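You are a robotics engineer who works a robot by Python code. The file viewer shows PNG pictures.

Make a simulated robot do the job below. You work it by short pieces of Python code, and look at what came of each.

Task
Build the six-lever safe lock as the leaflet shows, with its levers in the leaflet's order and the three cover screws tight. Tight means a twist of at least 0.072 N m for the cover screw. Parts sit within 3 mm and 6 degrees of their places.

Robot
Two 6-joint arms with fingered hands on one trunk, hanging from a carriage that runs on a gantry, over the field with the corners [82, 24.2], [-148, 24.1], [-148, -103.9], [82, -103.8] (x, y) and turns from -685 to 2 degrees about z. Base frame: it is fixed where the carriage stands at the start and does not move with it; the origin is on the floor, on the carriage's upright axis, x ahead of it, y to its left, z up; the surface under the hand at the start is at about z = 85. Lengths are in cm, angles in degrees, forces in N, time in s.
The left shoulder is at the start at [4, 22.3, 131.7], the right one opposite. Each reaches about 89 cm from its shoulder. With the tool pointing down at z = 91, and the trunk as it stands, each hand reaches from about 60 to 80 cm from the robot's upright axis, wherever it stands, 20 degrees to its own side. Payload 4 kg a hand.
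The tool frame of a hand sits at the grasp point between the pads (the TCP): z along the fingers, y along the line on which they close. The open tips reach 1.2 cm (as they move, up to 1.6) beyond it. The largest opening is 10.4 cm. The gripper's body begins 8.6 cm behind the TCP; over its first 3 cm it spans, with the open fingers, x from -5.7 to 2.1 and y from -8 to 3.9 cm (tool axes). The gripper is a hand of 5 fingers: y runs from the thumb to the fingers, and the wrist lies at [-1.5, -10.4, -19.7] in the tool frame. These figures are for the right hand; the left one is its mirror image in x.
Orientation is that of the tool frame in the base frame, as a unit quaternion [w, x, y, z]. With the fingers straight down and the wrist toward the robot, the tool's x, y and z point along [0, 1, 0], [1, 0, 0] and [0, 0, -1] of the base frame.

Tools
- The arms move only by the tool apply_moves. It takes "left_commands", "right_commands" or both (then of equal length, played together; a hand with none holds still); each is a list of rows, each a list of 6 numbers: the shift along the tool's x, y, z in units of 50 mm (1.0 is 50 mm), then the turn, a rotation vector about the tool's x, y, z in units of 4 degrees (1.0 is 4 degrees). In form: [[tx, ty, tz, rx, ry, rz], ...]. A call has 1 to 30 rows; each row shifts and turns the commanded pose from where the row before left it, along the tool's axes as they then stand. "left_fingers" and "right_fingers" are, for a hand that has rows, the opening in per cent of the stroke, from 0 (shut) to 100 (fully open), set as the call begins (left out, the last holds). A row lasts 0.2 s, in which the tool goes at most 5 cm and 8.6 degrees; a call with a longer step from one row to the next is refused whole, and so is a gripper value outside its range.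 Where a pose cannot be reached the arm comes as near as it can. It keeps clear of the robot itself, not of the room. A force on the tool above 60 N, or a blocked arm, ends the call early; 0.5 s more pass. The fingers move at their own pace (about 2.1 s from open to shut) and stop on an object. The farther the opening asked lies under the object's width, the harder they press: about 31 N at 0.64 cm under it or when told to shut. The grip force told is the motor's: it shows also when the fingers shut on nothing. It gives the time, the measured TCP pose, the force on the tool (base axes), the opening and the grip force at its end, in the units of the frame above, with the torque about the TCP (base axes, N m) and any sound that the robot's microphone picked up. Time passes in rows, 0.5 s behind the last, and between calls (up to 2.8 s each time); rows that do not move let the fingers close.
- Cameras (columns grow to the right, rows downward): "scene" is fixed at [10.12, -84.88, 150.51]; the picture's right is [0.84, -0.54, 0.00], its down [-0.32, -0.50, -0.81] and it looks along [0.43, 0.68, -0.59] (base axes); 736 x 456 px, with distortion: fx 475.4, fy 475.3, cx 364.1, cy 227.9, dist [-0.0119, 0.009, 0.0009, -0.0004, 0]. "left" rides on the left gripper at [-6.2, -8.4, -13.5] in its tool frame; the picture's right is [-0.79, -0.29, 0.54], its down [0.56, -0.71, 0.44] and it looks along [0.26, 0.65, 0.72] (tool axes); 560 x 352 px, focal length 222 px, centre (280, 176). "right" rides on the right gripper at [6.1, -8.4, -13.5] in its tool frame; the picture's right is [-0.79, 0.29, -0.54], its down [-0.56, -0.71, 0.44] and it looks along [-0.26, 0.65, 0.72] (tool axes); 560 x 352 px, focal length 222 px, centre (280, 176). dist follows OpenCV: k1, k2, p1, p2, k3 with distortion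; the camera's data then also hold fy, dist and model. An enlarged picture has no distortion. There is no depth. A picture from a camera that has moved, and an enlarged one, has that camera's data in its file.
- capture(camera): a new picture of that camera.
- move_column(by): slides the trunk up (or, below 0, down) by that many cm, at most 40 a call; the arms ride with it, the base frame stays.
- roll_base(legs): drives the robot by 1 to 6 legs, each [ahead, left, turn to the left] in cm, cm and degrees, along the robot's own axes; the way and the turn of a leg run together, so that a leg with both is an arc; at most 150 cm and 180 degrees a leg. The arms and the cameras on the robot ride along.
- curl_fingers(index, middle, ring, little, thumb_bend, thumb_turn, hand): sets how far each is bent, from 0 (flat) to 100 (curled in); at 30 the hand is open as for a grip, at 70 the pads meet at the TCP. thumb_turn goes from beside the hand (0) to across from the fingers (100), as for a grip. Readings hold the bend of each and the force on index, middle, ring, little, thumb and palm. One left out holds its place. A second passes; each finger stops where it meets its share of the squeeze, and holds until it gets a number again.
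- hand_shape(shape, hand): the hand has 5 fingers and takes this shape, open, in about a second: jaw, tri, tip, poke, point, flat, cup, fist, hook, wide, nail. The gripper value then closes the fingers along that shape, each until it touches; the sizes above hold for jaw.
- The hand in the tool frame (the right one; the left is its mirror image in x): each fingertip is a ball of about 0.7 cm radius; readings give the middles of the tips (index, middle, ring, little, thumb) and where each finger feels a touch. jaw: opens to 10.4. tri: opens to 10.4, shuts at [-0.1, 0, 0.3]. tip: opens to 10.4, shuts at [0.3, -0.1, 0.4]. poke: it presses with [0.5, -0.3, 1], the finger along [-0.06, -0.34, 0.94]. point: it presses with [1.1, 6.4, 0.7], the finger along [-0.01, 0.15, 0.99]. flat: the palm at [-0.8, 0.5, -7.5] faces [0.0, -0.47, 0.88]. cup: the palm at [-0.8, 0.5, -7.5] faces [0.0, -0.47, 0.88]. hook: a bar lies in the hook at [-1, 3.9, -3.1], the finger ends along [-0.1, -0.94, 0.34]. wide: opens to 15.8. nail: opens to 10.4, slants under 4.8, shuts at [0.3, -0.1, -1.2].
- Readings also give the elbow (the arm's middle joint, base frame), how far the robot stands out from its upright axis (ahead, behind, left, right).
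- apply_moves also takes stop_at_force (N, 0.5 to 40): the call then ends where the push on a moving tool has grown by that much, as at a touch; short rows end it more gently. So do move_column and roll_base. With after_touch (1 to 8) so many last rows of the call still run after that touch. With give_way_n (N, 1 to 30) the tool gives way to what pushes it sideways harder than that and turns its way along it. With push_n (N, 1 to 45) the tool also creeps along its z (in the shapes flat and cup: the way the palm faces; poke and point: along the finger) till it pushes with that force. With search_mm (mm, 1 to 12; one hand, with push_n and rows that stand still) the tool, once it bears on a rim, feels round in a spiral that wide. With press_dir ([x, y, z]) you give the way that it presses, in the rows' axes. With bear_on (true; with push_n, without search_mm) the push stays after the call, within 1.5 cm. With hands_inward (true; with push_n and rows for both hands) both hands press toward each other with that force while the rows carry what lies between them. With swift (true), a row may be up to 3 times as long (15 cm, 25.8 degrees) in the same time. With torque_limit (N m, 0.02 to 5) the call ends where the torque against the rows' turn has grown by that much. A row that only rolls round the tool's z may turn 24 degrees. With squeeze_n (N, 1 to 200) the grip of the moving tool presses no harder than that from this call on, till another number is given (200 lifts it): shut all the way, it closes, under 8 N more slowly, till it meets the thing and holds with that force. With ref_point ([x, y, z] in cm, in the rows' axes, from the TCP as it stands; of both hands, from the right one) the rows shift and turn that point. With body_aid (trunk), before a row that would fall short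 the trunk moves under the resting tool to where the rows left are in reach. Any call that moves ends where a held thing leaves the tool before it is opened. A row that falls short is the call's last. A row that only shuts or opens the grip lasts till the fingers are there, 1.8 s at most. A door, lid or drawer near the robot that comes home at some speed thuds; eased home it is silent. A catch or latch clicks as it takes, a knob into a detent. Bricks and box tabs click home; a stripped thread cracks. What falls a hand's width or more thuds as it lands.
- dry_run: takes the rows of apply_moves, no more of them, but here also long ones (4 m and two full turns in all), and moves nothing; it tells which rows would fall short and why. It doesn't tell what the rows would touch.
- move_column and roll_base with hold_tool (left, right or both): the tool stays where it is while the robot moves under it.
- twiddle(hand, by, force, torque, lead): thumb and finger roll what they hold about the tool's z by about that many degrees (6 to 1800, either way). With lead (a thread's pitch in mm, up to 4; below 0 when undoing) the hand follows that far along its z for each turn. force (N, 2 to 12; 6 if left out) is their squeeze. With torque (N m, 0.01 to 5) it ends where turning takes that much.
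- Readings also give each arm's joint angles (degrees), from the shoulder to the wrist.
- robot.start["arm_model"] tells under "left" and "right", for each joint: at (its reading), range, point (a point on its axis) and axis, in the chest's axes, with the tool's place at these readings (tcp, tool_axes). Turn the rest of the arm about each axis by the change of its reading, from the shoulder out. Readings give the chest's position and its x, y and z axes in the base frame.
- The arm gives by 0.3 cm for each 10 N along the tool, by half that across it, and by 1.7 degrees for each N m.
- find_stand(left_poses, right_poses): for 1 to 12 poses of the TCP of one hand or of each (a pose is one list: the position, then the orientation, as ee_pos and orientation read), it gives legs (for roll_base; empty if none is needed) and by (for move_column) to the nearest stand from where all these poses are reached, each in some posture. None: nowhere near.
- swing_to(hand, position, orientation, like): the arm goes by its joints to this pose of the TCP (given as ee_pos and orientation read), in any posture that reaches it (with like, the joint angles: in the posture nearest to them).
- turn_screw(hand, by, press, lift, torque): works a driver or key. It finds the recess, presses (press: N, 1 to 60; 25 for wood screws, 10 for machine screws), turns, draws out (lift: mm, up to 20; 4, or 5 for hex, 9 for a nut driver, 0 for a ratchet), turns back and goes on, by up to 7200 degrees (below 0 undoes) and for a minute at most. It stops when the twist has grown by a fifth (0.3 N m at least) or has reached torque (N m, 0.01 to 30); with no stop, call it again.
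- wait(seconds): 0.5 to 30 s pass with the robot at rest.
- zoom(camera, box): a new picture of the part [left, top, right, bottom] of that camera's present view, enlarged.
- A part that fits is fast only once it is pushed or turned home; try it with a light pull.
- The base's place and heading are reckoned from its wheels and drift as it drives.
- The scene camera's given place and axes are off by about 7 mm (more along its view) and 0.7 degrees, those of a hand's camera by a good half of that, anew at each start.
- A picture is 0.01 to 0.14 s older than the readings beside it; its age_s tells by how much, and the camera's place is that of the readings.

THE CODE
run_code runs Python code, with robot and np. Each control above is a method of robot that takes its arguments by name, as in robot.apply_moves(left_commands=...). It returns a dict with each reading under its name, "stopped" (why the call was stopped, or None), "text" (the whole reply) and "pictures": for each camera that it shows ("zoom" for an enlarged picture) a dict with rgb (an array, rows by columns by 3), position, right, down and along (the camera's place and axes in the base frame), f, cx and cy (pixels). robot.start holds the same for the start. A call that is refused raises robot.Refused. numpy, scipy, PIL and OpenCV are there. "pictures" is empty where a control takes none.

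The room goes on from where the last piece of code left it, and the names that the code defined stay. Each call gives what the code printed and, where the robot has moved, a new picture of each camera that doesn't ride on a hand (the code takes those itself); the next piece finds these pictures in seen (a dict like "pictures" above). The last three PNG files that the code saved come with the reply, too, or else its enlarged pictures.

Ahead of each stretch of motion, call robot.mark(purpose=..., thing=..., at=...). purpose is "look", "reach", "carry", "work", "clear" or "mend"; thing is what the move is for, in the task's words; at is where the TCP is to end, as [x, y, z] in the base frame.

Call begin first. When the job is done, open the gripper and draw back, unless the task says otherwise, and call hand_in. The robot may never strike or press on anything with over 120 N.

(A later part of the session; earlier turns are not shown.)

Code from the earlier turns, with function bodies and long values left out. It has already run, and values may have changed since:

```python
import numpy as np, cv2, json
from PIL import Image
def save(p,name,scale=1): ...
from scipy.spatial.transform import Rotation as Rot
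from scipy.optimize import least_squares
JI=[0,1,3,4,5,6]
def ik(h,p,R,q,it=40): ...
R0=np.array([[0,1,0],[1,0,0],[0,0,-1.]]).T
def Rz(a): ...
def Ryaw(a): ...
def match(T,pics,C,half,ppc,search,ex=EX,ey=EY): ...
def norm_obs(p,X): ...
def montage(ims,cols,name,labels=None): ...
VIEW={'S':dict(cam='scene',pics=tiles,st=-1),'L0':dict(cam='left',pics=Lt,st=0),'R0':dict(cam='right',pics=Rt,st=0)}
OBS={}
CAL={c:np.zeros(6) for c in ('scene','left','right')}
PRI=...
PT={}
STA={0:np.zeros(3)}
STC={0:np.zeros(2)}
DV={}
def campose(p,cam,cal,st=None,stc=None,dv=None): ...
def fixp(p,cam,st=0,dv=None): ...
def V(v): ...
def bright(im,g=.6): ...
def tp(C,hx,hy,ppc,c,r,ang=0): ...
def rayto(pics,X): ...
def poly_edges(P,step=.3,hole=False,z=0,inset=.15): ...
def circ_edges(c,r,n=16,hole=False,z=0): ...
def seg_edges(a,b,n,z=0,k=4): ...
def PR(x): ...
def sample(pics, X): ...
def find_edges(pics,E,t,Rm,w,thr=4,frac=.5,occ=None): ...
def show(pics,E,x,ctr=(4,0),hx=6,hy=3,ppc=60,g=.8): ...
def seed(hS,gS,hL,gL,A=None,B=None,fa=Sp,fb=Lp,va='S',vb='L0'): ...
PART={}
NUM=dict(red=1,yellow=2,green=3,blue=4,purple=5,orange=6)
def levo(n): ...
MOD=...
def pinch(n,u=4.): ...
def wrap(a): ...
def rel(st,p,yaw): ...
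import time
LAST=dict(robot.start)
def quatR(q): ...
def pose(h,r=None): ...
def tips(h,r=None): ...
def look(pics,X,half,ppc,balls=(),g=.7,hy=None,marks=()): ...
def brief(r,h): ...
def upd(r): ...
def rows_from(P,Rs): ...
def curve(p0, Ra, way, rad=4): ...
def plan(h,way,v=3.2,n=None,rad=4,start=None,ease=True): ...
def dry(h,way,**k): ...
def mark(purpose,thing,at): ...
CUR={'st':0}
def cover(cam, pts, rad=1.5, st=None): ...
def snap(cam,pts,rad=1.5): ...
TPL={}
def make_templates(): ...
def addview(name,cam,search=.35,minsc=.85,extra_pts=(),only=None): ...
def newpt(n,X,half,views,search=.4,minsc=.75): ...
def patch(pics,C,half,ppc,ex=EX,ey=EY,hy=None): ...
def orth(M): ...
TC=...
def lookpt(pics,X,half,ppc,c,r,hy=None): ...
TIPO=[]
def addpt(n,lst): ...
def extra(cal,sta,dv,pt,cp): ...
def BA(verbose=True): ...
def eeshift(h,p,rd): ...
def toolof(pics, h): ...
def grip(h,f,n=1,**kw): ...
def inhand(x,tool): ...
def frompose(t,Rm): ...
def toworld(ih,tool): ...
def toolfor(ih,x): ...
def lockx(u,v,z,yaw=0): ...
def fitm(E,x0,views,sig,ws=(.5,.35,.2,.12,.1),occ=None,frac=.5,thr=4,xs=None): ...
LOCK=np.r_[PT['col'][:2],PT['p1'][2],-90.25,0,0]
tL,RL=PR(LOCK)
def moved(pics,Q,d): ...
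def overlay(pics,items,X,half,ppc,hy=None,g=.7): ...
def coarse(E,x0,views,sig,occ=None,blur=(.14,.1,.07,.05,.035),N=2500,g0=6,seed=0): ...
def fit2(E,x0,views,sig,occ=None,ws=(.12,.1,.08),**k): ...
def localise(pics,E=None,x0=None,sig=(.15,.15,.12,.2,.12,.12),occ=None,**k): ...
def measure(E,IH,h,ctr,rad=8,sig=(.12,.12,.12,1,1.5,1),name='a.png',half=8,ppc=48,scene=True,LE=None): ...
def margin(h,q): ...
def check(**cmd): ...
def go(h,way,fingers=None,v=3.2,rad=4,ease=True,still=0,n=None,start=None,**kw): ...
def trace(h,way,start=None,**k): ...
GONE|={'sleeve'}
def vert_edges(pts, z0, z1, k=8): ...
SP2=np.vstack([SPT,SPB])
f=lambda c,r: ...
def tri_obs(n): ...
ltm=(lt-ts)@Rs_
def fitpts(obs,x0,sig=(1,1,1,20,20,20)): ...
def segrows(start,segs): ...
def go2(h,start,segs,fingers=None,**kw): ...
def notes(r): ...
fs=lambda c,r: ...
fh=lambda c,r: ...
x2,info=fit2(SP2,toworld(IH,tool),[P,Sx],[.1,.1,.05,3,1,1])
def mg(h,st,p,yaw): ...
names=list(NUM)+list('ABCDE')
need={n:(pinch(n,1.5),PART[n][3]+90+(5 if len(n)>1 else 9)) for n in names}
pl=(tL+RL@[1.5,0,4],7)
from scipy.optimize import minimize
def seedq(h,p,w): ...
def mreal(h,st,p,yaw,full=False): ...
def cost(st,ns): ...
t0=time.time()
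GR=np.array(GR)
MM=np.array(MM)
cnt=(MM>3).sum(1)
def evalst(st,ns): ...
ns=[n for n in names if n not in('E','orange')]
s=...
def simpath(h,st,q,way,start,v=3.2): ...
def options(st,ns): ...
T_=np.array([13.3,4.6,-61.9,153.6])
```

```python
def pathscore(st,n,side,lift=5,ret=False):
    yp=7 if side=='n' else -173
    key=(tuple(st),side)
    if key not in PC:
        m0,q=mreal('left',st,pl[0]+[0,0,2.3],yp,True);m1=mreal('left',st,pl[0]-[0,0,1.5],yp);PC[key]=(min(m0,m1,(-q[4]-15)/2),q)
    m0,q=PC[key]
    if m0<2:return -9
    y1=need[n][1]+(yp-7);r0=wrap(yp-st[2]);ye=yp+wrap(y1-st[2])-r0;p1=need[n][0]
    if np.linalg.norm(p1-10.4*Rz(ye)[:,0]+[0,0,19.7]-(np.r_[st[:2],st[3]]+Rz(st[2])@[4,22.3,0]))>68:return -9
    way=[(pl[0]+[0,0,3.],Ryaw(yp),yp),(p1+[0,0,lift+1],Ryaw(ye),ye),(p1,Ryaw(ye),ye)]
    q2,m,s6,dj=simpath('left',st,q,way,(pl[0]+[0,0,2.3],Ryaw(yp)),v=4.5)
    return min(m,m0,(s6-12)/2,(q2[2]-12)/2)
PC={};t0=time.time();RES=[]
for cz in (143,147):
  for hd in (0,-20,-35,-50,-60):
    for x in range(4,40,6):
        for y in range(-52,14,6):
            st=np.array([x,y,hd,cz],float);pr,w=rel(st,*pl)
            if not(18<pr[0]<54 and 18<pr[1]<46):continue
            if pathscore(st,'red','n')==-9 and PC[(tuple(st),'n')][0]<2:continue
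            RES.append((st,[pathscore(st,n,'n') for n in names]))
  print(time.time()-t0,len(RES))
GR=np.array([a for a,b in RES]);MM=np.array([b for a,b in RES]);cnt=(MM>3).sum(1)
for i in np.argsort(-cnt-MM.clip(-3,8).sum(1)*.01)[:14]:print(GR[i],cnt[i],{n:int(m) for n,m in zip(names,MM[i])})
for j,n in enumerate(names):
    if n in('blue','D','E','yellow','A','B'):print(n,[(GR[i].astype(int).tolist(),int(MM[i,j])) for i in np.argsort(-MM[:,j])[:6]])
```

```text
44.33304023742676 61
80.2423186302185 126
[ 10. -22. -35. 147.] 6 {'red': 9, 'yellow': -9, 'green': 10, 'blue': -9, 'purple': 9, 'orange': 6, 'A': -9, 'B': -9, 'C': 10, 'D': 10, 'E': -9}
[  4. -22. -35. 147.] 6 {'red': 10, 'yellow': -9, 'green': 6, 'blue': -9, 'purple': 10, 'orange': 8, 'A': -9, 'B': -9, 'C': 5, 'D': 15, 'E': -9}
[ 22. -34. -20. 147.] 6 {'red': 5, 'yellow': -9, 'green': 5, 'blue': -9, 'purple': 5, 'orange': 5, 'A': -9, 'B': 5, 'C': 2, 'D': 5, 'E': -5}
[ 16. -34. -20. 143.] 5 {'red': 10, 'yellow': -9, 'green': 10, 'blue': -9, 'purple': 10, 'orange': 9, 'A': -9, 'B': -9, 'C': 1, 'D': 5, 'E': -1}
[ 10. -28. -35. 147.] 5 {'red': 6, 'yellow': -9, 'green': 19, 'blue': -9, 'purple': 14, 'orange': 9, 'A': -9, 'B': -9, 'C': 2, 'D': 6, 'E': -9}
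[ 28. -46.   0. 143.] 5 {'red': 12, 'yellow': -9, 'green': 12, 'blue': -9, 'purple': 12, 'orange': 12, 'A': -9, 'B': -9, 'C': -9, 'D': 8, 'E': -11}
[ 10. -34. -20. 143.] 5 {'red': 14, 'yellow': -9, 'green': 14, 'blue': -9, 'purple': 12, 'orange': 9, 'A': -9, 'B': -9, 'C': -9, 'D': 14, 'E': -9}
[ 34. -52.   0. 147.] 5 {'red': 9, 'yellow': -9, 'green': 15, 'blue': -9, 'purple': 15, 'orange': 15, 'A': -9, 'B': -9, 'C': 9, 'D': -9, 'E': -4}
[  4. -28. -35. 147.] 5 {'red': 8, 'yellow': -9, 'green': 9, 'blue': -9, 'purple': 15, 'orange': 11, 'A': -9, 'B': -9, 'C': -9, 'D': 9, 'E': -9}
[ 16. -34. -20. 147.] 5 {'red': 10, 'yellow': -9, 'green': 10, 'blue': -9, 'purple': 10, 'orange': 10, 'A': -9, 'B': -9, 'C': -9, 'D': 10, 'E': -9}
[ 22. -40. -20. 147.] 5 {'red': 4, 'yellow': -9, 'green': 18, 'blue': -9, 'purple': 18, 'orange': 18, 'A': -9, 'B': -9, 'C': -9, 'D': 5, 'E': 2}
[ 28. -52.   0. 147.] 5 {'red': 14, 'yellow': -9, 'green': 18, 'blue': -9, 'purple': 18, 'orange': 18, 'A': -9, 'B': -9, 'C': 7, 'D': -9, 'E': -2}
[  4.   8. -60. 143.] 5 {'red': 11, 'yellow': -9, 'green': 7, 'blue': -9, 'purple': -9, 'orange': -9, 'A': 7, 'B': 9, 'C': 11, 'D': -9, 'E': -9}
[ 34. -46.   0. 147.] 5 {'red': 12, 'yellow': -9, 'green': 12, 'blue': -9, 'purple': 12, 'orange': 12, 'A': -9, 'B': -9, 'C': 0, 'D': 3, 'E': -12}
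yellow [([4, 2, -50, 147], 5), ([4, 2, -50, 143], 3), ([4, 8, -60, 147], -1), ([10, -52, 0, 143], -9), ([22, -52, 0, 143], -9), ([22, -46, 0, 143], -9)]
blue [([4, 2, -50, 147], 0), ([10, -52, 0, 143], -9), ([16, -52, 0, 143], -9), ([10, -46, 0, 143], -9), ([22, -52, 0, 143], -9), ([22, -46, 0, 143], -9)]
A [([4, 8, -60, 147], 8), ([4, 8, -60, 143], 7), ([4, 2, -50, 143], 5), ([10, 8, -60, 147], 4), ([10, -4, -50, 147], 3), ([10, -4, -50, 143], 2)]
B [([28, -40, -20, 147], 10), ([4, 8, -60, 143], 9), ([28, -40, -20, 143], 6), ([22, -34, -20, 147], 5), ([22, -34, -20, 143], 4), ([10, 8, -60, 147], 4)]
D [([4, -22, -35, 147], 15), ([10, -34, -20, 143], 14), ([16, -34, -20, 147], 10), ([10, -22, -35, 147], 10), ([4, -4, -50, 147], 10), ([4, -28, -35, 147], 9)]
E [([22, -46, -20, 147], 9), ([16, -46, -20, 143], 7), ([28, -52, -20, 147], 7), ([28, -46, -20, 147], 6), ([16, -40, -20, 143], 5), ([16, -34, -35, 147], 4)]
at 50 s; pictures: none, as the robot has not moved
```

```python
t0=time.time();RES=[];PC={}
for cz in (146,149):
  for hd in (-44,-49,-54,-59):
    for x in (0,3,6,9,12):
        for y in (-3,0,3,6,9,12):
            st=np.array([x,y,hd,cz],float)
            if pathscore(st,'blue','n')<0:continue
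            RES.append((st,[pathscore(st,n,'n') for n in names]))
GR=np.array([a for a,b in RES]);MM=np.array([b for a,b in RES]);cnt=(MM>2).sum(1);print(len(RES),time.time()-t0)
for i in np.argsort(-cnt-MM.clip(-3,8).sum(1)*.01)[:12]:print(GR[i],cnt[i],{n:int(m) for n,m in zip(names,MM[i])})
RES=[];n2=['red','purple','orange','green','B','C','D','E']
for cz in (146,149):
  for hd in (-15,-22,-29):
    for x in (18,22,26,30):
        for y in (-44,-40,-36,-32):
            st=np.array([x,y,hd,cz],float)
            RES.append((st,[pathscore(st,n,'n') for n in n2]))
GR2=np.array([a for a,b in RES]);MM2=np.array([b for a,b in RES]);cnt=(MM2>2).sum(1);print(len(RES),time.time()-t0)
for i in np.argsort(-cnt-MM2.clip(-3,8).sum(1)*.01)[:10]:print(GR2[i],cnt[i],{n:int(m) for n,m in zip(n2,MM2[i])})
```

```text
18 17.723085641860962
[  3.  12. -54. 149.] 7 {'red': 7, 'yellow': 7, 'green': -9, 'blue': 3, 'purple': 2, 'orange': 4, 'A': -9, 'B': -9, 'C': 5, 'D': 7, 'E': -9}
[  6.  12. -54. 149.] 6 {'red': 3, 'yellow': 3, 'green': -9, 'blue': 1, 'purple': 0, 'orange': 2, 'A': 3, 'B': 1, 'C': 3, 'D': 3, 'E': -9}
[  3.  12. -49. 149.] 6 {'red': 4, 'yellow': 4, 'green': -9, 'blue': 4, 'purple': 3, 'orange': 3, 'A': -9, 'B': -9, 'C': 1, 'D': 3, 'E': -9}
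[  3.   9. -49. 149.] 6 {'red': 4, 'yellow': -9, 'green': -9, 'blue': 4, 'purple': 3, 'orange': 3, 'A': -9, 'B': -9, 'C': 2, 'D': 4, 'E': -9}
[  3.   9. -54. 149.] 5 {'red': 7, 'yellow': 7, 'green': -9, 'blue': 1, 'purple': 1, 'orange': 2, 'A': -9, 'B': -9, 'C': 7, 'D': 7, 'E': -9}
[  0.  12. -54. 146.] 5 {'red': 10, 'yellow': 9, 'green': -9, 'blue': 4, 'purple': -9, 'orange': 1, 'A': -9, 'B': -9, 'C': 2, 'D': 7, 'E': -9}
[  0.  12. -49. 146.] 5 {'red': 7, 'yellow': -9, 'green': -9, 'blue': 7, 'purple': 2, 'orange': 4, 'A': -9, 'B': -9, 'C': -9, 'D': 7, 'E': -9}
[  3.   3. -49. 146.] 5 {'red': 5, 'yellow': 5, 'green': -9, 'blue': 2, 'purple': -9, 'orange': -9, 'A': -9, 'B': -9, 'C': 3, 'D': 5, 'E': -9}
[  0.  12. -44. 146.] 5 {'red': 4, 'yellow': -9, 'green': -9, 'blue': 4, 'purple': 3, 'orange': 3, 'A': -9, 'B': -9, 'C': -9, 'D': 3, 'E': -9}
[  0.   9. -44. 146.] 5 {'red': 4, 'yellow': -9, 'green': -9, 'blue': 4, 'purple': 3, 'orange': 3, 'A': -9, 'B': -9, 'C': -9, 'D': 4, 'E': -9}
[  6.   3. -49. 149.] 5 {'red': 2, 'yellow': 2, 'green': -9, 'blue': 1, 'purple': 2, 'orange': 1, 'A': -9, 'B': -9, 'C': 2, 'D': 2, 'E': -9}
[  3.  12. -49. 146.] 5 {'red': 3, 'yellow': 3, 'green': -9, 'blue': 3, 'purple': 0, 'orange': 2, 'A': -9, 'B': -9, 'C': -9, 'D': 3, 'E': -9}
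96 53.05081844329834
[ 22. -32. -22. 149.] 7 {'red': 3, 'purple': 3, 'orange': 3, 'green': 3, 'B': 3, 'C': 2, 'D': 3, 'E': -5}
[ 26. -36. -22. 149.] 6 {'red': 4, 'purple': 8, 'orange': 8, 'green': 8, 'B': 8, 'C': 1, 'D': 4, 'E': -3}
[ 18. -40. -22. 146.] 6 {'red': 5, 'purple': 21, 'orange': 18, 'green': 21, 'B': -9, 'C': -9, 'D': 5, 'E': 6}
[ 18. -32. -29. 149.] 6 {'red': 5, 'purple': 13, 'orange': 13, 'green': 13, 'B': -9, 'C': 3, 'D': 8, 'E': -9}
[ 18. -36. -29. 149.] 6 {'red': 2, 'purple': 19, 'orange': 19, 'green': 19, 'B': -9, 'C': -9, 'D': 5, 'E': 7}
[ 18. -32. -22. 146.] 6 {'red': 6, 'purple': 6, 'orange': 6, 'green': 6, 'B': -9, 'C': 3, 'D': 6, 'E': -9}
[ 22. -32. -22. 146.] 6 {'red': 2, 'purple': 2, 'orange': 2, 'green': 2, 'B': 2, 'C': 2, 'D': 1, 'E': -6}
[ 18. -36. -22. 146.] 5 {'red': 8, 'purple': 15, 'orange': 15, 'green': 15, 'B': -9, 'C': -9, 'D': 8, 'E': 1}
[ 22. -36. -22. 149.] 5 {'red': 6, 'purple': 12, 'orange': 12, 'green': 12, 'B': -9, 'C': -9, 'D': 11, 'E': 0}
[ 22. -40. -15. 146.] 5 {'red': 10, 'purple': 14, 'orange': 14, 'green': 14, 'B': -9, 'C': -9, 'D': 14, 'E': -2}
at 50 s; pictures: none, as the robot has not moved
```

```python
RES=[];n2=['red','purple','orange','green','C','D']
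for cz in (145,148):
  for hd in (-28,-35,-42):
    for x in (6,10,14,18):
        for y in (-28,-24,-20,-16):
            st=np.array([x,y,hd,cz],float);RES.append((st,[pathscore(st,n,'n') for n in n2]))
GR2=np.array([a for a,b in RES]);MM2=np.array([b for a,b in RES])
for i in np.argsort(-MM2.min(1))[:6]:print(GR2[i],{n:int(m) for n,m in zip(n2,MM2[i])},PC[(tuple(GR2[i]),'n')][1].round())
U_=GR2[np.argmax(MM2.min(1))]
def farscore(U,d,n,yaw=None):
    st=U+np.r_[d,0];m0,q=mreal('left',U,pl[0]+[0,0,3],7,True);Q=Rz(d[2])
    p0=np.r_[st[:2],0]+Q@(pl[0]+[0,0,3]-np.r_[U[:2],0]);yp=7+d[2];y1=need[n][1] if yaw is None else yaw;ye=yp+wrap(y1-st[2])-wrap(yp-st[2]);p1=need[n][0]
    q2,m,s6,dj=simpath('left',st,q,[(p1+[0,0,6],Ryaw(ye),ye),(p1,Ryaw(ye),ye)],(p0,Ryaw(yp)),v=4.5)
    return min(m,(s6-12)/2,(q2[2]-12)/2),ye-yp
for n in ('blue','yellow','A','B','E'):
    o=[]
    for dh in (0,15,30) if n!='E' else (0,-10):
      for dx in (0,6,12,18):
        for dy in ((0,8,16,24,32) if n!='E' else (0,-6,-12,-18)):
            s,tn=farscore(U_,np.array([dx,dy,dh],float),n)
            if s>6:o.append((round(np.hypot(dx,dy)+abs(dh)*.8),dx,dy,dh,int(s),int(tn)))
    print(n,sorted(o)[:6])
```

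```text
[ 10. -24. -35. 148.] {'red': 8, 'purple': 12, 'orange': 9, 'green': 13, 'C': 9, 'D': 13} [-15.   4. 104. -24. -63.  50.]
[  6. -20. -35. 148.] {'red': 10, 'purple': 10, 'orange': 8, 'green': 9, 'C': 8, 'D': 11} [ -5.   1.  96. -25. -64.  48.]
[ 10. -20. -35. 148.] {'red': 7, 'purple': 7, 'orange': 7, 'green': 7, 'C': 7, 'D': 7} [-11.  -3. 101. -29. -63.  48.]
[  6. -20. -42. 148.] {'red': 7, 'purple': 10, 'orange': 6, 'green': 15, 'C': 6, 'D': 9} [-12.   9. 100. -22. -66.  58.]
[ 14. -28. -28. 148.] {'red': 9, 'purple': 9, 'orange': 9, 'green': 9, 'C': 5, 'D': 9} [-18.  -1. 107. -24. -60.  41.]
[ 10. -28. -28. 145.] {'red': 11, 'purple': 10, 'orange': 7, 'green': 12, 'C': 5, 'D': 12} [-12.   3. 108. -20. -66.  40.]
blue [(24, 0, 24, 0, 9, -49), (26, 12, 8, 15, 8, -64), (29, 6, 16, 15, 14, -64), (32, 0, 32, 0, 12, -49), (32, 12, 16, 15, 12, -64), (33, 6, 32, 0, 10, -49)]
yellow [(17, 6, 16, 0, 7, -83), (24, 0, 24, 0, 14, -83), (25, 6, 24, 0, 13, -83), (26, 12, 8, 15, 13, -98), (27, 12, 24, 0, 10, -83), (29, 6, 16, 15, 17, -98)]
A [(10, 6, 8, 0, 10, -105), (14, 12, 8, 0, 8, -105), (17, 6, 16, 0, 15, -105), (20, 12, 16, 0, 13, -105), (24, 12, 0, 15, 10, -120), (24, 18, 16, 0, 12, -105)]
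B []
E [(13, 6, -12, 0, 6, 106), (19, 6, -18, 0, 6, 106), (26, 0, -18, -10, 8, 116)]
at 50 s; pictures: none, as the robot has not moved
```

```python
hp=np.array([63,26,95.]);q=np.array(LAST['left_joint angles'])[JI];o=[]
for st in [np.array([0,0,0,z]) for z in np.linspace(131.6,148,4)]+[np.array([10*s,1*s,-35*s,148]) for s in np.linspace(0,1,6)]:
    pr,w=rel(st,hp,-42);q,e=ik('left',pr,Ryaw(w),q,80);o.append((round(float(margin('left',q)),1),round(float(q[4])),round(float(e),2)))
print(o)
assert min(a[0] for a in o)>3 and max(a[2] for a in o)<.1
p0,Rq=pose('right');mark('clear','spring block',[46,-33,96])
r=grip('right',22)
rr,_=plan('right',[(p0+[0,0,5.6],Ryaw(-6)),(np.array([46,-33,96.]),Ryaw(0))],n=13,rad=2.5)
rl,_=plan('left',[(hp,Ryaw(-42))],n=13)
check(left_commands=rl,right_commands=rr)
r=upd(robot.apply_moves(left_commands=rl,right_commands=rr));brief(r,'right');brief(r,'left');print(notes(r))
Sx=snap('scene',[tL+RL@[5,0,2]],8)
x2,info=fit2(SP2,x2,[Sx],[.1,.1,.01,4,.1,.1]);print(x2,info)
t3,R3=PR(np.r_[x2[:3],LOCK[3],0,0])
Image.fromarray(look(Sx,tL+RL@[5,0,2],8,70,hy=6,marks=[t3+R3@ltm,t3+R3@(ltm+[0,0,-3.45])])).save('a.png')
```

```text
[(25.0, -88, 0.0), (23.8, -81, 0.0), (23.1, -73, 0.01), (23.0, -64, 0.02), (23.0, -64, 0.02), (27.7, -66, 0.0), (35.1, -62, 0.0), (46.6, -52, 0.0), (41.0, -36, 0.0), (19.0, -15, 0.01)]
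t=51.6 right p=[ 64.32 -18.88  90.65] ypr=[-10.4  -1.6  -1.6] F=[-0.7, 0.0, 0.3] T=[-0.02, -0.05, 0.0] open=2.29 grip=0.1 ff=[0.0, 0.1, 0.0, 0.0, 0.1, 0.0] stop=None
tips [[0.63, 1.78, 0.37], [-1.04, -0.36, -4.82], [-2.59, -0.68, -5.56], [-4.26, -1.04, -6.16], [0.03, -1.96, 0.34]]
t=54.8 right p=[ 46.02 -32.96  95.86] ypr=[-0.2  0.2  0.3] F=[-0.6, 0.4, 0.0] T=[-0.01, -0.02, 0.0] open=2.29 grip=0.0 ff=[0.0, 0.0, 0.0, 0.0, 0.0, 0.1] stop=None
t=54.8 left p=[63.11 25.92 94.93] ypr=[-41.6  -0.1  -0.2] F=[0.6, 1.6, 0.1] T=[0.01, -0.01, 0.03] open=10.36 grip=0.0 ff=[0.1, 0.1, 0.0, 0.1, 0.1, 0.0] stop=None
[]
[ 64.239 -18.446  91.294 -89.062  -0.272   0.797] {'n': 54, 'inl': 46, 'med': 0.008, 'sd': array([0.02, 0.02, 0.01, 1.23, 0.1 , 0.1 ])}
at 55 s; pictures: scene, a.png
```

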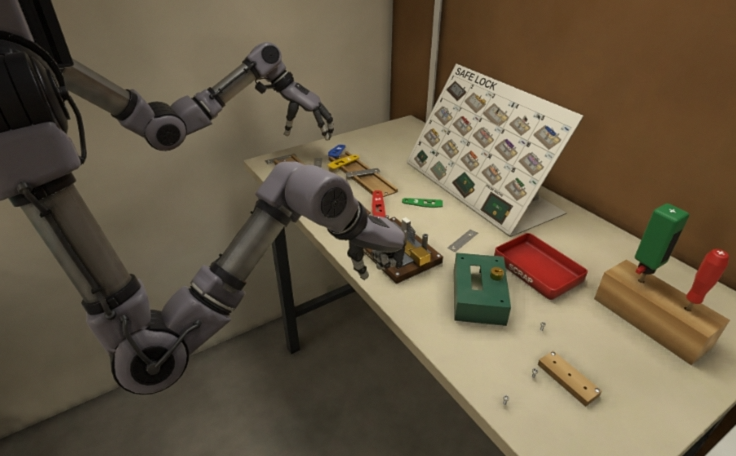

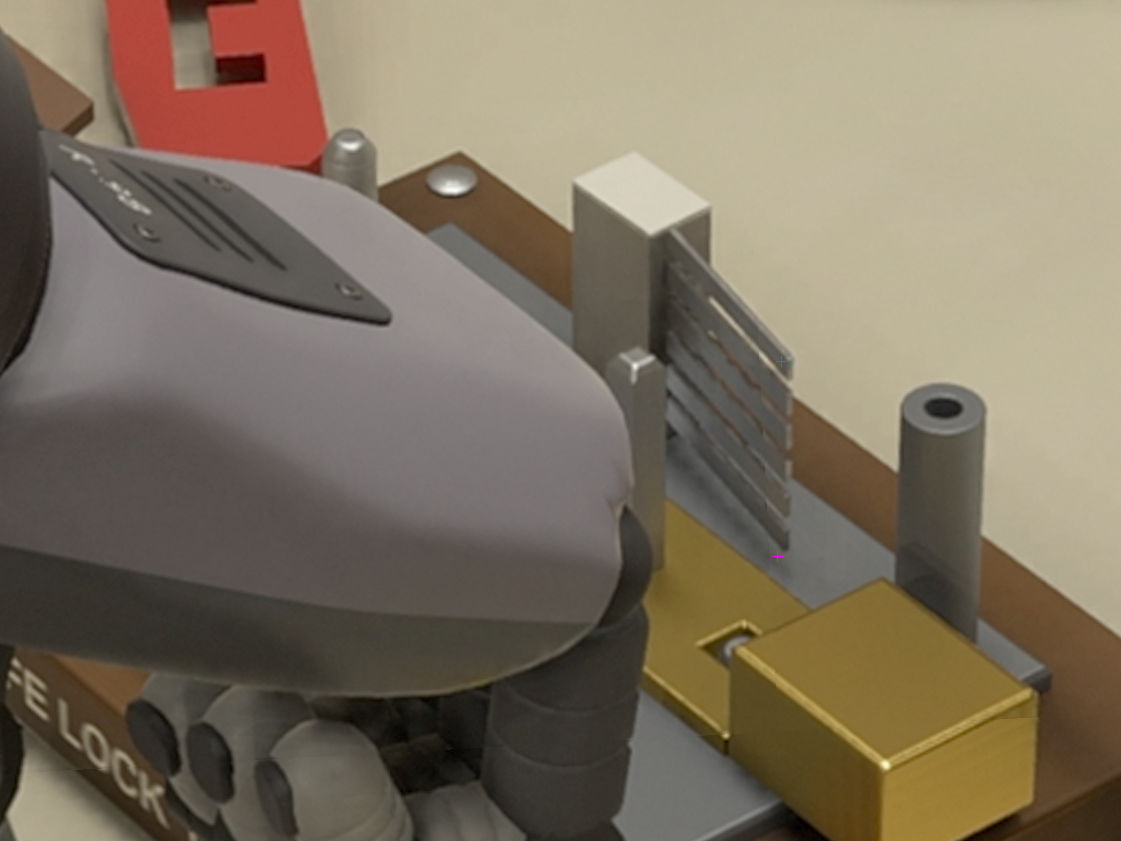

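```python
GONE-={'d4','d1'}
addview('L1','left',extra_pts=list(tips('left'))+[pinch('blue'),pinch('yellow'),pinch('B'),pinch('A')],minsc=.8)
VIEW['L1']['shift']=eeshift('left',VIEW['L1']['full'],LAST)
save(VIEW['L1']['full'],'b.png',2)
P=V('L1');tl=toolof(P,'left');T=tl[0]+np.array(LAST['left_fingertips'])@tl[1].T
montage([look(P,T[i],1.6,150,[(T[i],.7)]) for i in (0,1,4)],3,'a.png')
```

```text
L1 [('d2', 0.99, [-0.0, -0.08, 0.0]), ('d5p', 0.99, [-0.04, -0.08, 0.0]), ('d6', 0.99, [-0.05, -0.11, 0.0]), ('d5b', 0.99, [-0.04, -0.1, 0.0]), ('d1', 0.88, [-0.01, -0.13, 0.0]), ('d3', 0.98, [0.01, -0.16, 0.0]), ('n1', 0.94, [0.02, -0.11, 0.06]), ('n6', 0.95, [0.01, -0.1, 0.05]), ('n7', 0.92, [0.01, -0.11, 0.05]), ('n11', 0.94, [0.01, -0.1, 0.04]), ('n12', 0.93, [0.01, -0.12, 0.04]), ('n13', 0.93, [0.01, -0.14, 0.04]), ('key1', 0.96, [-0.0, -0.14, 0.02]), ('scr', 0.88, [0.0, -0.14, 0.03])]
at 55 s; pictures: b.png, a.png
```

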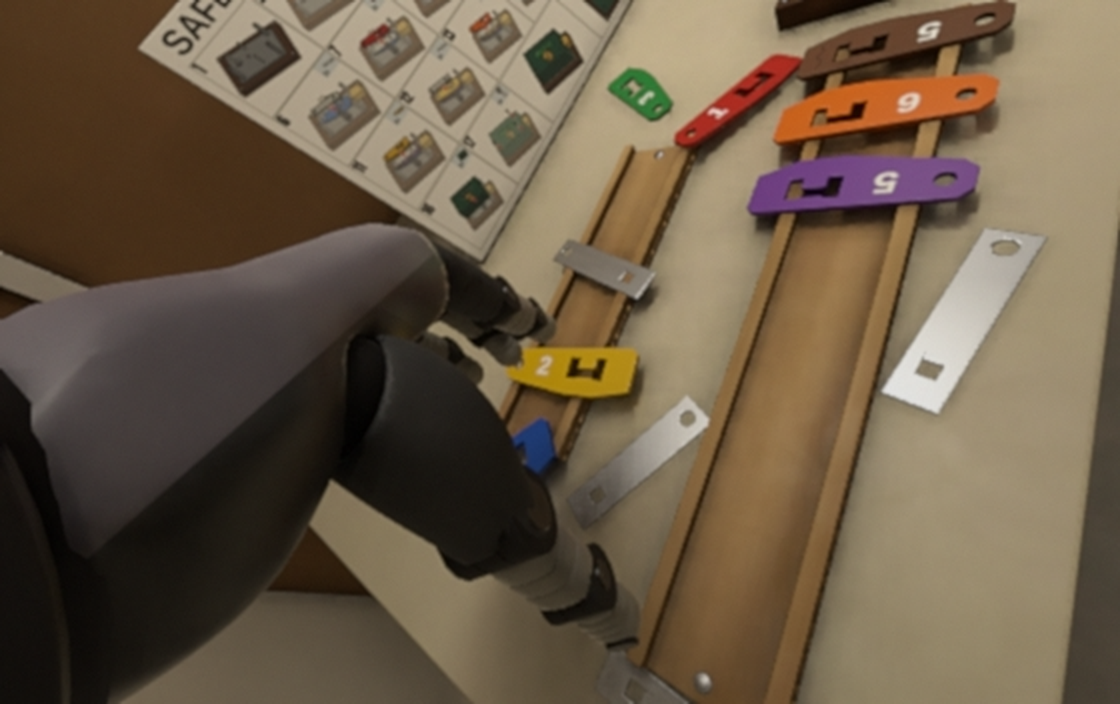

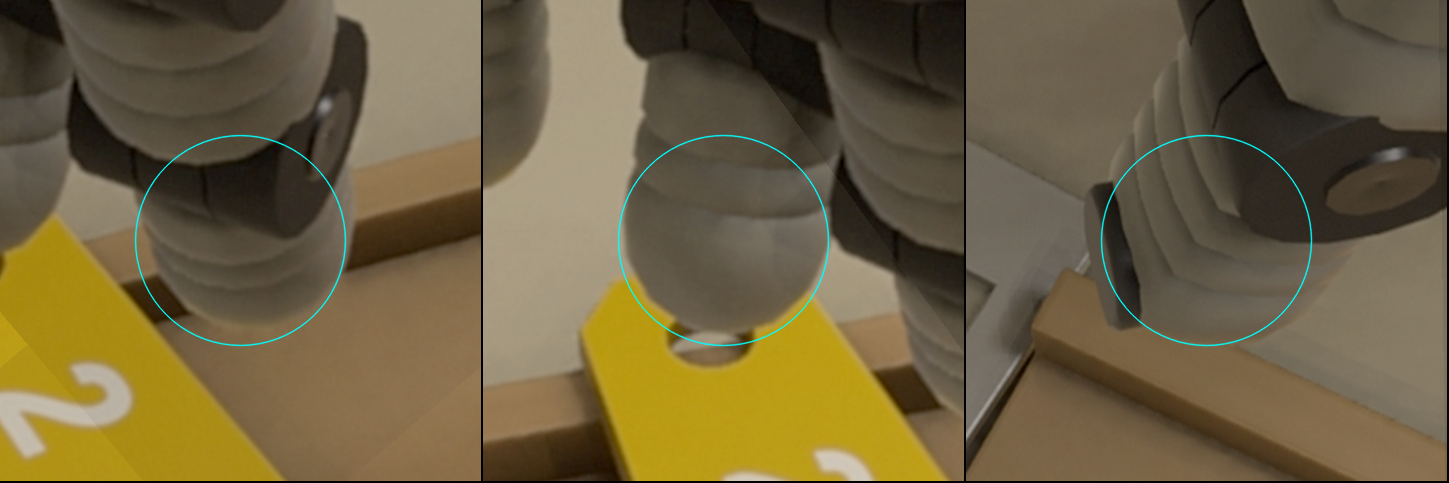

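```python
for i,c in ((0,(250,224)),(1,(244,228))):TIPO.append(('left',np.array(LAST['left_fingertips'][i]),norm_obs(P[0],lookpt(P,T[i],1.6,150,*c))))
def calhand(h):
    hv=[v for v in VIEW if VIEW[v]['cam']==h and VIEW[v]['st']==0]
    def res(x):
        cal=x[:6];r=[cal/PRI[h]]
        for k,v in enumerate(hv):
            dv=x[6+6*k:12+6*k];r.append((dv-np.r_[VIEW[v]['shift'],0,0,0])/np.r_[[.08]*3,np.radians([.1]*3)]);o,Rc=campose(VIEW[v]['pics'][0],h,cal,None,None,dv)
            for n in PT:
                if v in OBS.get(n,{}):c=(PT[n]-o)@Rc;r.append((c[:2]/c[2]-OBS[n][v])*c[2]/.025)
        for hh,X,xy in TIPO:
            if hh==h:o=TC[h][0]+TC[h][1]@cal[:3];Rc=TC[h][1]@Rot.from_rotvec(cal[3:]).as_matrix();c=(X-o)@Rc;r.append((c[:2]/c[2]-xy)*c[2]/.1)
        return np.concatenate(r)
    s=least_squares(res,np.r_[CAL[h],np.concatenate([DV.get(v,np.zeros(6)) for v in hv])],loss='soft_l1',f_scale=2);CAL[h]=s.x[:6]
    for k,v in enumerate(hv):DV[v]=s.x[6+6*k:12+6*k]
    print(CAL[h][:3],np.degrees(CAL[h][3:]),{v:DV[v][:3] for v in hv},np.abs(s.fun).max())
calhand('left')
def stand(r=None):
    r=r or LAST;c=np.array(r['chest position']);A=np.array(r['chest axes']);return np.array([c[0],c[1],np.degrees(np.arctan2(A[0][1],A[0][0])),c[2]])
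def leg(target):
    s=stand();d=Rz(-s[2])[:2,:2]@(np.array(target[:2])-s[:2]);th=np.radians(target[2]-s[2])
    Vm=np.eye(2) if abs(th)<1e-4 else np.array([[np.sin(th),-(1-np.cos(th))],[1-np.cos(th),np.sin(th)]])/th
    return [float(round(a,2)) for a in np.r_[np.linalg.solve(Vm,d),np.degrees(th)]]
P1=np.array([17,-7,-20,148.]);q=np.array(LAST['left_joint angles'])[JI];o=[]
for st in [np.array([0,0,0,148])+(P1-[0,0,0,148])*s for s in np.linspace(0,1,6)]:
    pr,w=rel(st,hp,-42);q,e=ik('left',pr,Ryaw(w),q,80);o.append((round(float(margin('left',q)),1),round(float(q[4])),round(float(e),2)))
print(o,leg(P1))
print(simpath('left',P1,q,[(need['blue'][0]+[0,0,5],Ryaw(-42)),(need['blue'][0],Ryaw(-42))],(hp,Ryaw(-42))))
mark('reach','blue lever 4',hp)
r=upd(robot.move_column(by=16.4,hold_tool='both'));brief(r,'left');brief(r,'right');print(notes(r),stand())
r=upd(robot.roll_base(legs=[leg(P1)],hold_tool='left'));brief(r,'left');brief(r,'right');print(notes(r),stand(),r['robot x, y, heading'],r['left_joint angles'])
```

```text
[ 0.073 -0.002 -0.132] [ 0.158  0.344 -0.415] {'L0': array([ 0.016, -0.093,  0.062]), 'L1': array([ 0.071, -0.018,  0.007])} 1.038601599343395
[(23.0, -64, 0.01), (26.4, -67, 0.0), (32.3, -66, 0.0), (42.2, -59, 0.0), (42.4, -46, 0.0), (29.3, -27, 0.0)] [18.07, -4.01, -20.0]
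(array([  9.031,  37.78 ,  53.115,  75.252, -47.659, -64.02 ]), np.float64(37.11707301241606), np.float64(32.27057587853868), np.float64(11.820403749390202))
t=57.9 left p=[63.14 25.93 94.96] ypr=[-42.2  -0.1   0.2] F=[-0.7, 0.3, 0.4] T=[0.01, -0.02, -0.01] open=10.36 grip=0.1 ff=[0.1, 0.0, 0.1, 0.0, 0.0, 0.0] stop=None
t=57.9 right p=[ 45.99 -32.93  95.79] ypr=[0.  0.2 0.4] F=[-0.3, -0.3, -0.8] T=[0.01, -0.04, -0.02] open=2.29 grip=0.1 ff=[0.1, 0.0, 0.0, 0.0, 0.0, 0.0] stop=None
[] [  0.03   0.06   0.   148.19]
t=62.4 left p=[62.86 25.95 94.92] ypr=[-42.   -0.1   0.2] F=[0.1, 0.5, -0.9] T=[0.01, 0.06, 0.0] open=10.36 grip=0.0 ff=[0.0, 0.1, 0.0, 0.0, 0.0, 0.0] stop=None
t=62.4 right p=[ 48.55 -53.88  96.03] ypr=[-20.4   0.2   0.4] F=[-0.6, 0.6, -0.8] T=[-0.01, -0.04, 0.03] open=2.29 grip=0.0 ff=[0.0, 0.0, 0.0, 0.1, 0.0, 0.1] stop=None
[] [ 16.73   -7.07  -20.187 148.1  ] [16.71, -6.73, -20.1] [-36.9, 56.7, 0.0, 106.8, 56.6, -26.7, -12.3]
at 62 s; pictures: scene
```

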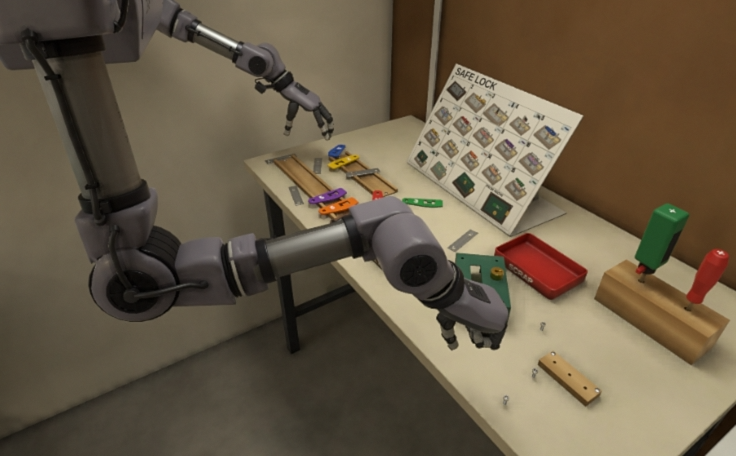

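```python
def newstand(reset=False):
    s=CUR['st'];n=max(STA)+1;c=stand()[:2];old=STA[s]
    if s==0:d=np.zeros(3)
    else:d=np.r_[(Rz(old[2])[:2,:2]@(c-STC[s])+STC[s]+old[:2])-c,old[2]]
    STA[n]=d;STC[n]=c;CUR['st']=n
def toW(p,Rm):
    s=CUR['st'];st=STA[s];Q=Rz(st[2]);c=np.r_[STC[s],0];return Q@(p-c)+c+np.r_[st[:2],0],Q@Rm
def here(h):
    p=fixp(robot.capture(camera=h)['pictures'][h],h,CUR['st']);a=toolof([p],h);b=toW(*pose(h));return (a[0]+b[0])/2,a[1]
def absorb(Q,d,at):
    # fold a found correction (world = Q*old + d) into the stand's drift, exact at the point 'at'
    s=CUR['st'];yaw=np.degrees(np.arctan2(Q[1,0],Q[0,0]));want=(Q@at+d)[:2];st=STA[s];raw=Rz(-st[2])[:2,:2]@(at[:2]-STC[s]-st[:2])
    st[2]+=yaw;st[:2]=want-STC[s]-Rz(st[2])[:2,:2]@raw
def relocate(h,search=1.2,names=None,minsc=.85):
    names=[n for n in (names or TPL) if n not in GONE];P=snap(h,[PT[n] for n in names],1.2+search);got=[]
    for n in names:
        tpl,half,ppc,ex,ey=TPL[n]
        if (PT[n]-P[0]['position'])@P[0]['along']<3 or (patch(P,PT[n],half+.1,10,ex,ey).sum(2)==0).mean()>.02:continue
        C,sc=match(tpl,P,PT[n],half,ppc,search,ex,ey)
        if sc>minsc:got.append((n,rayto(P,C)))
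    o=P[0]['position']
    def res(x):
        Q=Rot.from_euler('ZYX',x[3:],degrees=True).as_matrix()
        return np.concatenate([np.cross(PT[n]-o-x[:3],Q@d)/.03 for n,(_,d) in got]+[x/[1.5,1.5,.12,1,.12,.12]])
    s=least_squares(res,np.zeros(6),loss='soft_l1',f_scale=3);Q=Rot.from_euler('ZYX',s.x[3:],degrees=True).as_matrix();d=o+s.x[:3]-Q@o
    print('relocate',[n for n,_ in got],s.x,'worst',np.abs(s.fun[:-6]).max()*.03);tool=toolof(P,h);absorb(Q,d,tool[0]);print('drift',STA[CUR['st']])
    return moved(P,Q,d)
newstand();P=relocate('left');tool=toolof(P,'left');print(tool[0],here('left')[0])
t,Rm=PR(PART['blue']);pb=t+Rm@[1.5,-.15,-.35]
mark('reach','blue lever 4',pb+[0,0,3])
r=upd(robot.hand_shape(shape='nail',hand='left'));print(r['left_fingertips'])
Rg=Rm@Rz(90+5)@R0;print(Rot.from_matrix(Rg@R0.T).as_euler('ZYX',degrees=True))
r=go('left',[(pb+[0,0,5.5],Rg),(pb+[0,0,3],Rg)],v=2.2,start=tool,fingers=40,rad=2.5);print(r['left_fingertips'],r['left_bend'])
P=snap('left',[pb,pb+[0,0,4],t+Rm@[7,0,0]],4.5);tool=toolof(P,'left');Sx=snap('scene',[pb+[0,0,2]],7)
T=tool[0]+np.array(r['left_fingertips'])@tool[1].T;bl=[(T[0],.68),(T[4],.78)]
montage([look(Sx,pb+[0,0,3],5,75,bl),look(P,pb+[0,0,3],5,75,bl)],2,'a.png')
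```

```text
relocate ['d2', 'd5p', 'd6', 'd5b', 'd1', 'd3', 'n1', 'n6', 'n7', 'n11', 'n12', 'n13', 'key1', 'scr'] [ 0.012 -0.056 -0.017 -0.05   0.007  0.069] worst 0.008951366416177109
drift [-0.02  -0.009 -0.05 ]
[62.988 25.943 94.999] [62.929 25.922 94.969]
[[-1.08, 5.69, 0.34], [1.01, -0.32, -4.64], [2.58, -0.68, -5.21], [4.28, -0.88, -5.59], [0.02, -5.97, 0.21]]
[-42.097   0.846  -6.905]
t=66.0 left p=[75.39 30.35 88.48] ypr=[-42.4   0.7  -6.7] F=[-0.6, 0.1, -0.5] T=[-0.02, -0.03, -0.02] open=4.04 grip=0.0 ff=[0.1, 0.2, 0.1, 0.0, 0.0, 0.0] stop=None

[[-0.78, 2.7, -1.29], [0.99, -0.45, -4.67], [2.58, -0.7, -5.56], [4.25, -1.03, -6.14], [-0.14, -2.82, -1.31]] [64.0, 93.0, 95.0, 96.0, 42.0, 100.0]
at 66 s; pictures: scene, a.png
```

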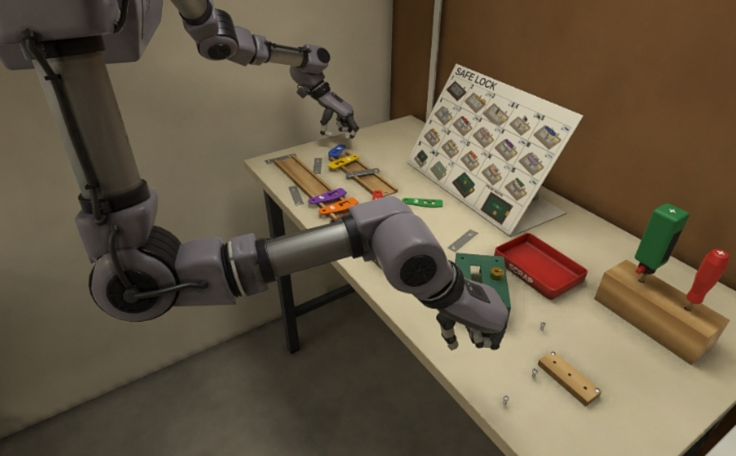

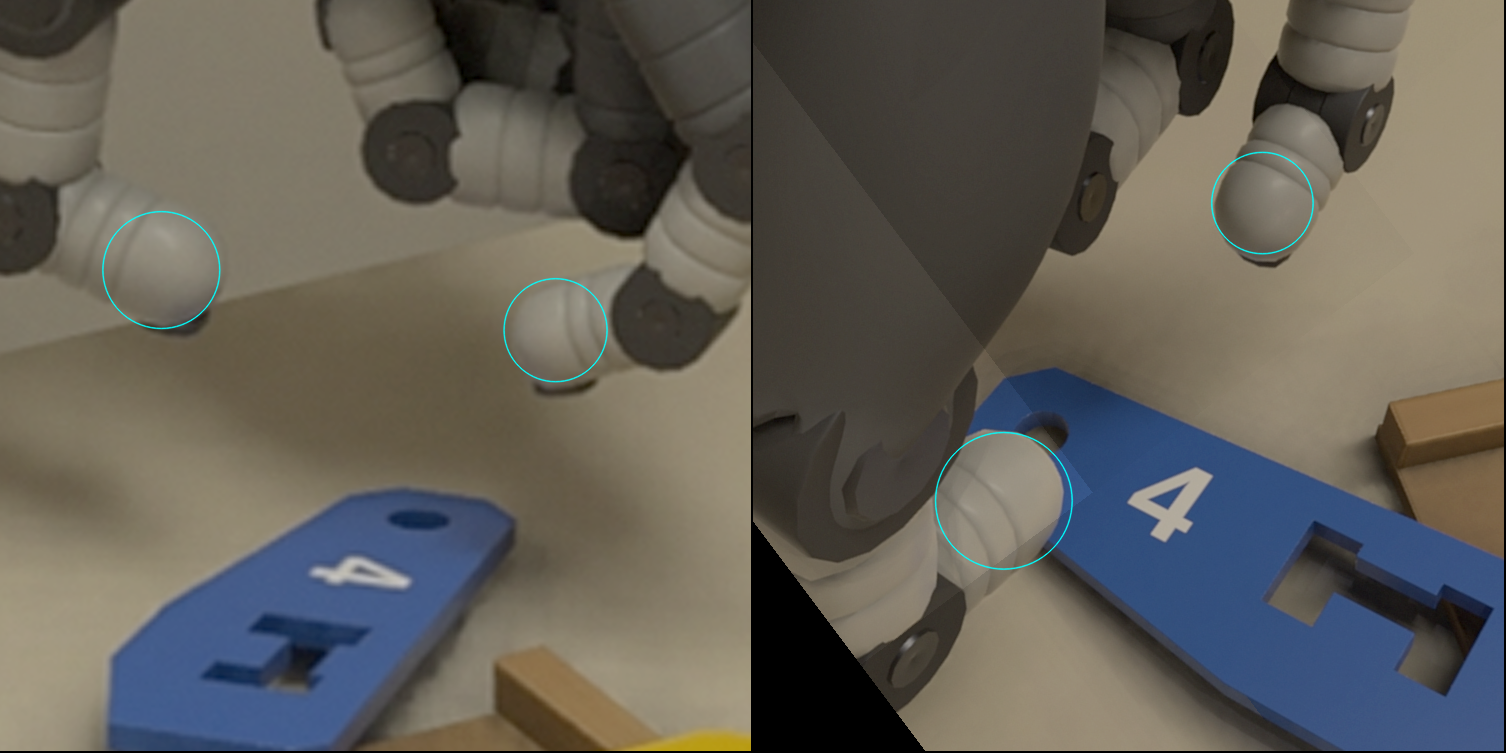

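```python
x,info=fit2(MOD['blue'],PART['blue'],[P],[.2,.2,.03,1,.2,.2]);print(x-PART['blue'],info)
NAIL=np.array([-.42,-.05,-.42])
def grasp_pose(n,x,u=1.35,dz=None):
    t,Rm=PR(x)
    if n in NUM:
        b=1.7+.1*NUM[n];vt=1.17+(u+.6)*.35/9.3;vb=-1.17-(u+.6)/5.17*(b-1.17);ang=(2.15-np.degrees(np.arctan((b-1.17)/5.17)))/2;w=vt-vb;th=.35
    else:vt,vb,ang,w,th=1.07,-1.07,0,2.14,.2
    Rg=Rm@Rz(90+ang+np.degrees(np.arctan(.6/(w+1.3))))@R0
    c=t+Rm@[u,(vt+vb)/2,-th if dz is None else dz];return c-Rg@NAIL,Rg,w
pg,Rg,w=grasp_pose('blue',x);print(pg,w)
dz=(pg+Rg@NAIL)[2]-85.05;pg=pg-[0,0,dz-.08];print(dz,pg)
mark('reach','blue lever 4',pg)
r=go2('left',tool,[(pg+[0,0,1.0],Rg,5),(pg+[0,0,-.25],Rg,6)],stop_at_force=2.5);print(r['left_fingertips'])
P=snap('left',[pb,t+Rm@[7,0,0]],4.5);tool=toolof(P,'left');Sx=snap('scene',[pb+[0,0,1]],7);print(tool[0])
montage([overlay(v,[(MOD['blue'],x)],pb+[-1,-1,0.5],5,75) for v in (Sx,P)],2,'a.png')
```

```text
[-0.092  0.183  0.004 -0.005 -0.049  0.051] {'n': 99, 'inl': 93, 'med': 0.007, 'sd': array([0.02, 0.02, 0.02, 0.2 , 0.19, 0.19])}
[75.934 30.901 84.905] 2.764160791164909
0.32351700316411325 [75.934 30.901 84.662]
Traceback (most recent call last):
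  File "code62", line 14, in <module>
    r=go2('left',tool,[(pg+[0,0,1.0],Rg,5),(pg+[0,0,-.25],Rg,6)],stop_at_force=2.5);print(r['left_fingertips'])
  File "code45", line 9, in go2
    a={h+'_commands':segrows(start,segs)};check(**a)
                                          ~~~~~^^^^^
  File "code34", line 6, in check
    if 'every row is in reach' not in tx:raise RuntimeError(tx[:500])
                                         ^^^^^^^^^^^^^^^^^^^^^^^^^^^^
RuntimeError: left hand would fall short: row 11 (row 11: the arm is stretched; short by 0.3 cm and 0.0 degrees; the last pose is in reach with the trunk moved by -10.0 cm; with body_aid the robot looks for a place from which the rows are in reach)
left fingertips at the last pose, as now bent (base frame): [[77.5, 28.5, 85.8], [76.7, 32.2, 89.1], [77.7, 33.7, 89.7], [78.6, 35.1, 90.1], [73.9, 32.8, 85.9]]
at 66 s; pictures: scene
```

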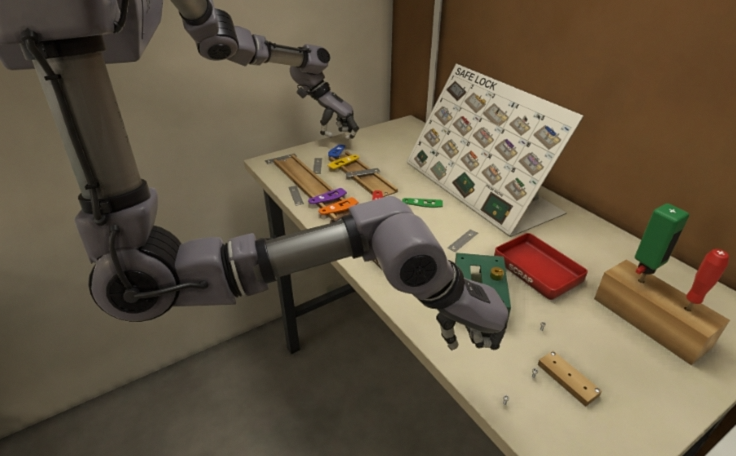

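```python
mark('reach','blue lever 4',pg)
r=upd(robot.move_column(by=-2.3));brief(r,'left')
P=snap('left',[pb,t+Rm@[7,0,0]],4.5);tool=toolof(P,'left')
x,info=fit2(MOD['blue'],PART['blue'],[P],[.2,.2,.03,1,.2,.2]);print(x-PART['blue'],info,tool[0])
pg,Rg,w=grasp_pose('blue',x);dz=(pg+Rg@NAIL)[2]-85.05;pg=pg-[0,0,dz-.08]
r=go2('left',tool,[(pg+[0,0,.8],Rg,3),(pg+[0,0,-.25],Rg,5)],stop_at_force=2.5);print(r['left_fingertips'])
P=snap('left',[pb,t+Rm@[7,0,0]],4.5);tool=toolof(P,'left');Sx=snap('scene',[pb+[0,0,1]],7);print(tool[0])
montage([overlay(v,[(MOD['blue'],x)],pb+[-1,-1,0.5],5,75) for v in (Sx,P)],2,'a.png')
```

```text
t=66.9 left p=[75.54 30.43 86.13] ypr=[-42.4   0.7  -6.7] F=[0.0, 0.0, -0.7] T=[-0.01, -0.05, -0.03] open=4.04 grip=0.1 ff=[0.1, 0.0, 0.0, 0.0, 0.0, 0.0] stop=None
[-0.178  0.069  0.005  0.158 -0.064  0.059] {'n': 95, 'inl': 88, 'med': 0.009, 'sd': array([0.02, 0.02, 0.02, 0.21, 0.19, 0.19])} [75.477 30.329 86.038]
t=68.8 left p=[75.78 30.87 84.5 ] ypr=[-42.4   0.5  -7.2] F=[0.0, 0.3, 0.9] T=[-0.03, -0.03, 0.02] open=4.07 grip=0.0 ff=[1.4, 0.0, 0.1, 0.1, 0.2, 0.0] stop=None
[[-0.78, 2.7, -1.29], [0.99, -0.45, -4.67], [2.58, -0.7, -5.56], [4.25, -1.03, -6.14], [-0.14, -2.82, -1.31]]
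[75.837 30.8   84.486]
at 69 s; pictures: scene, a.png
```

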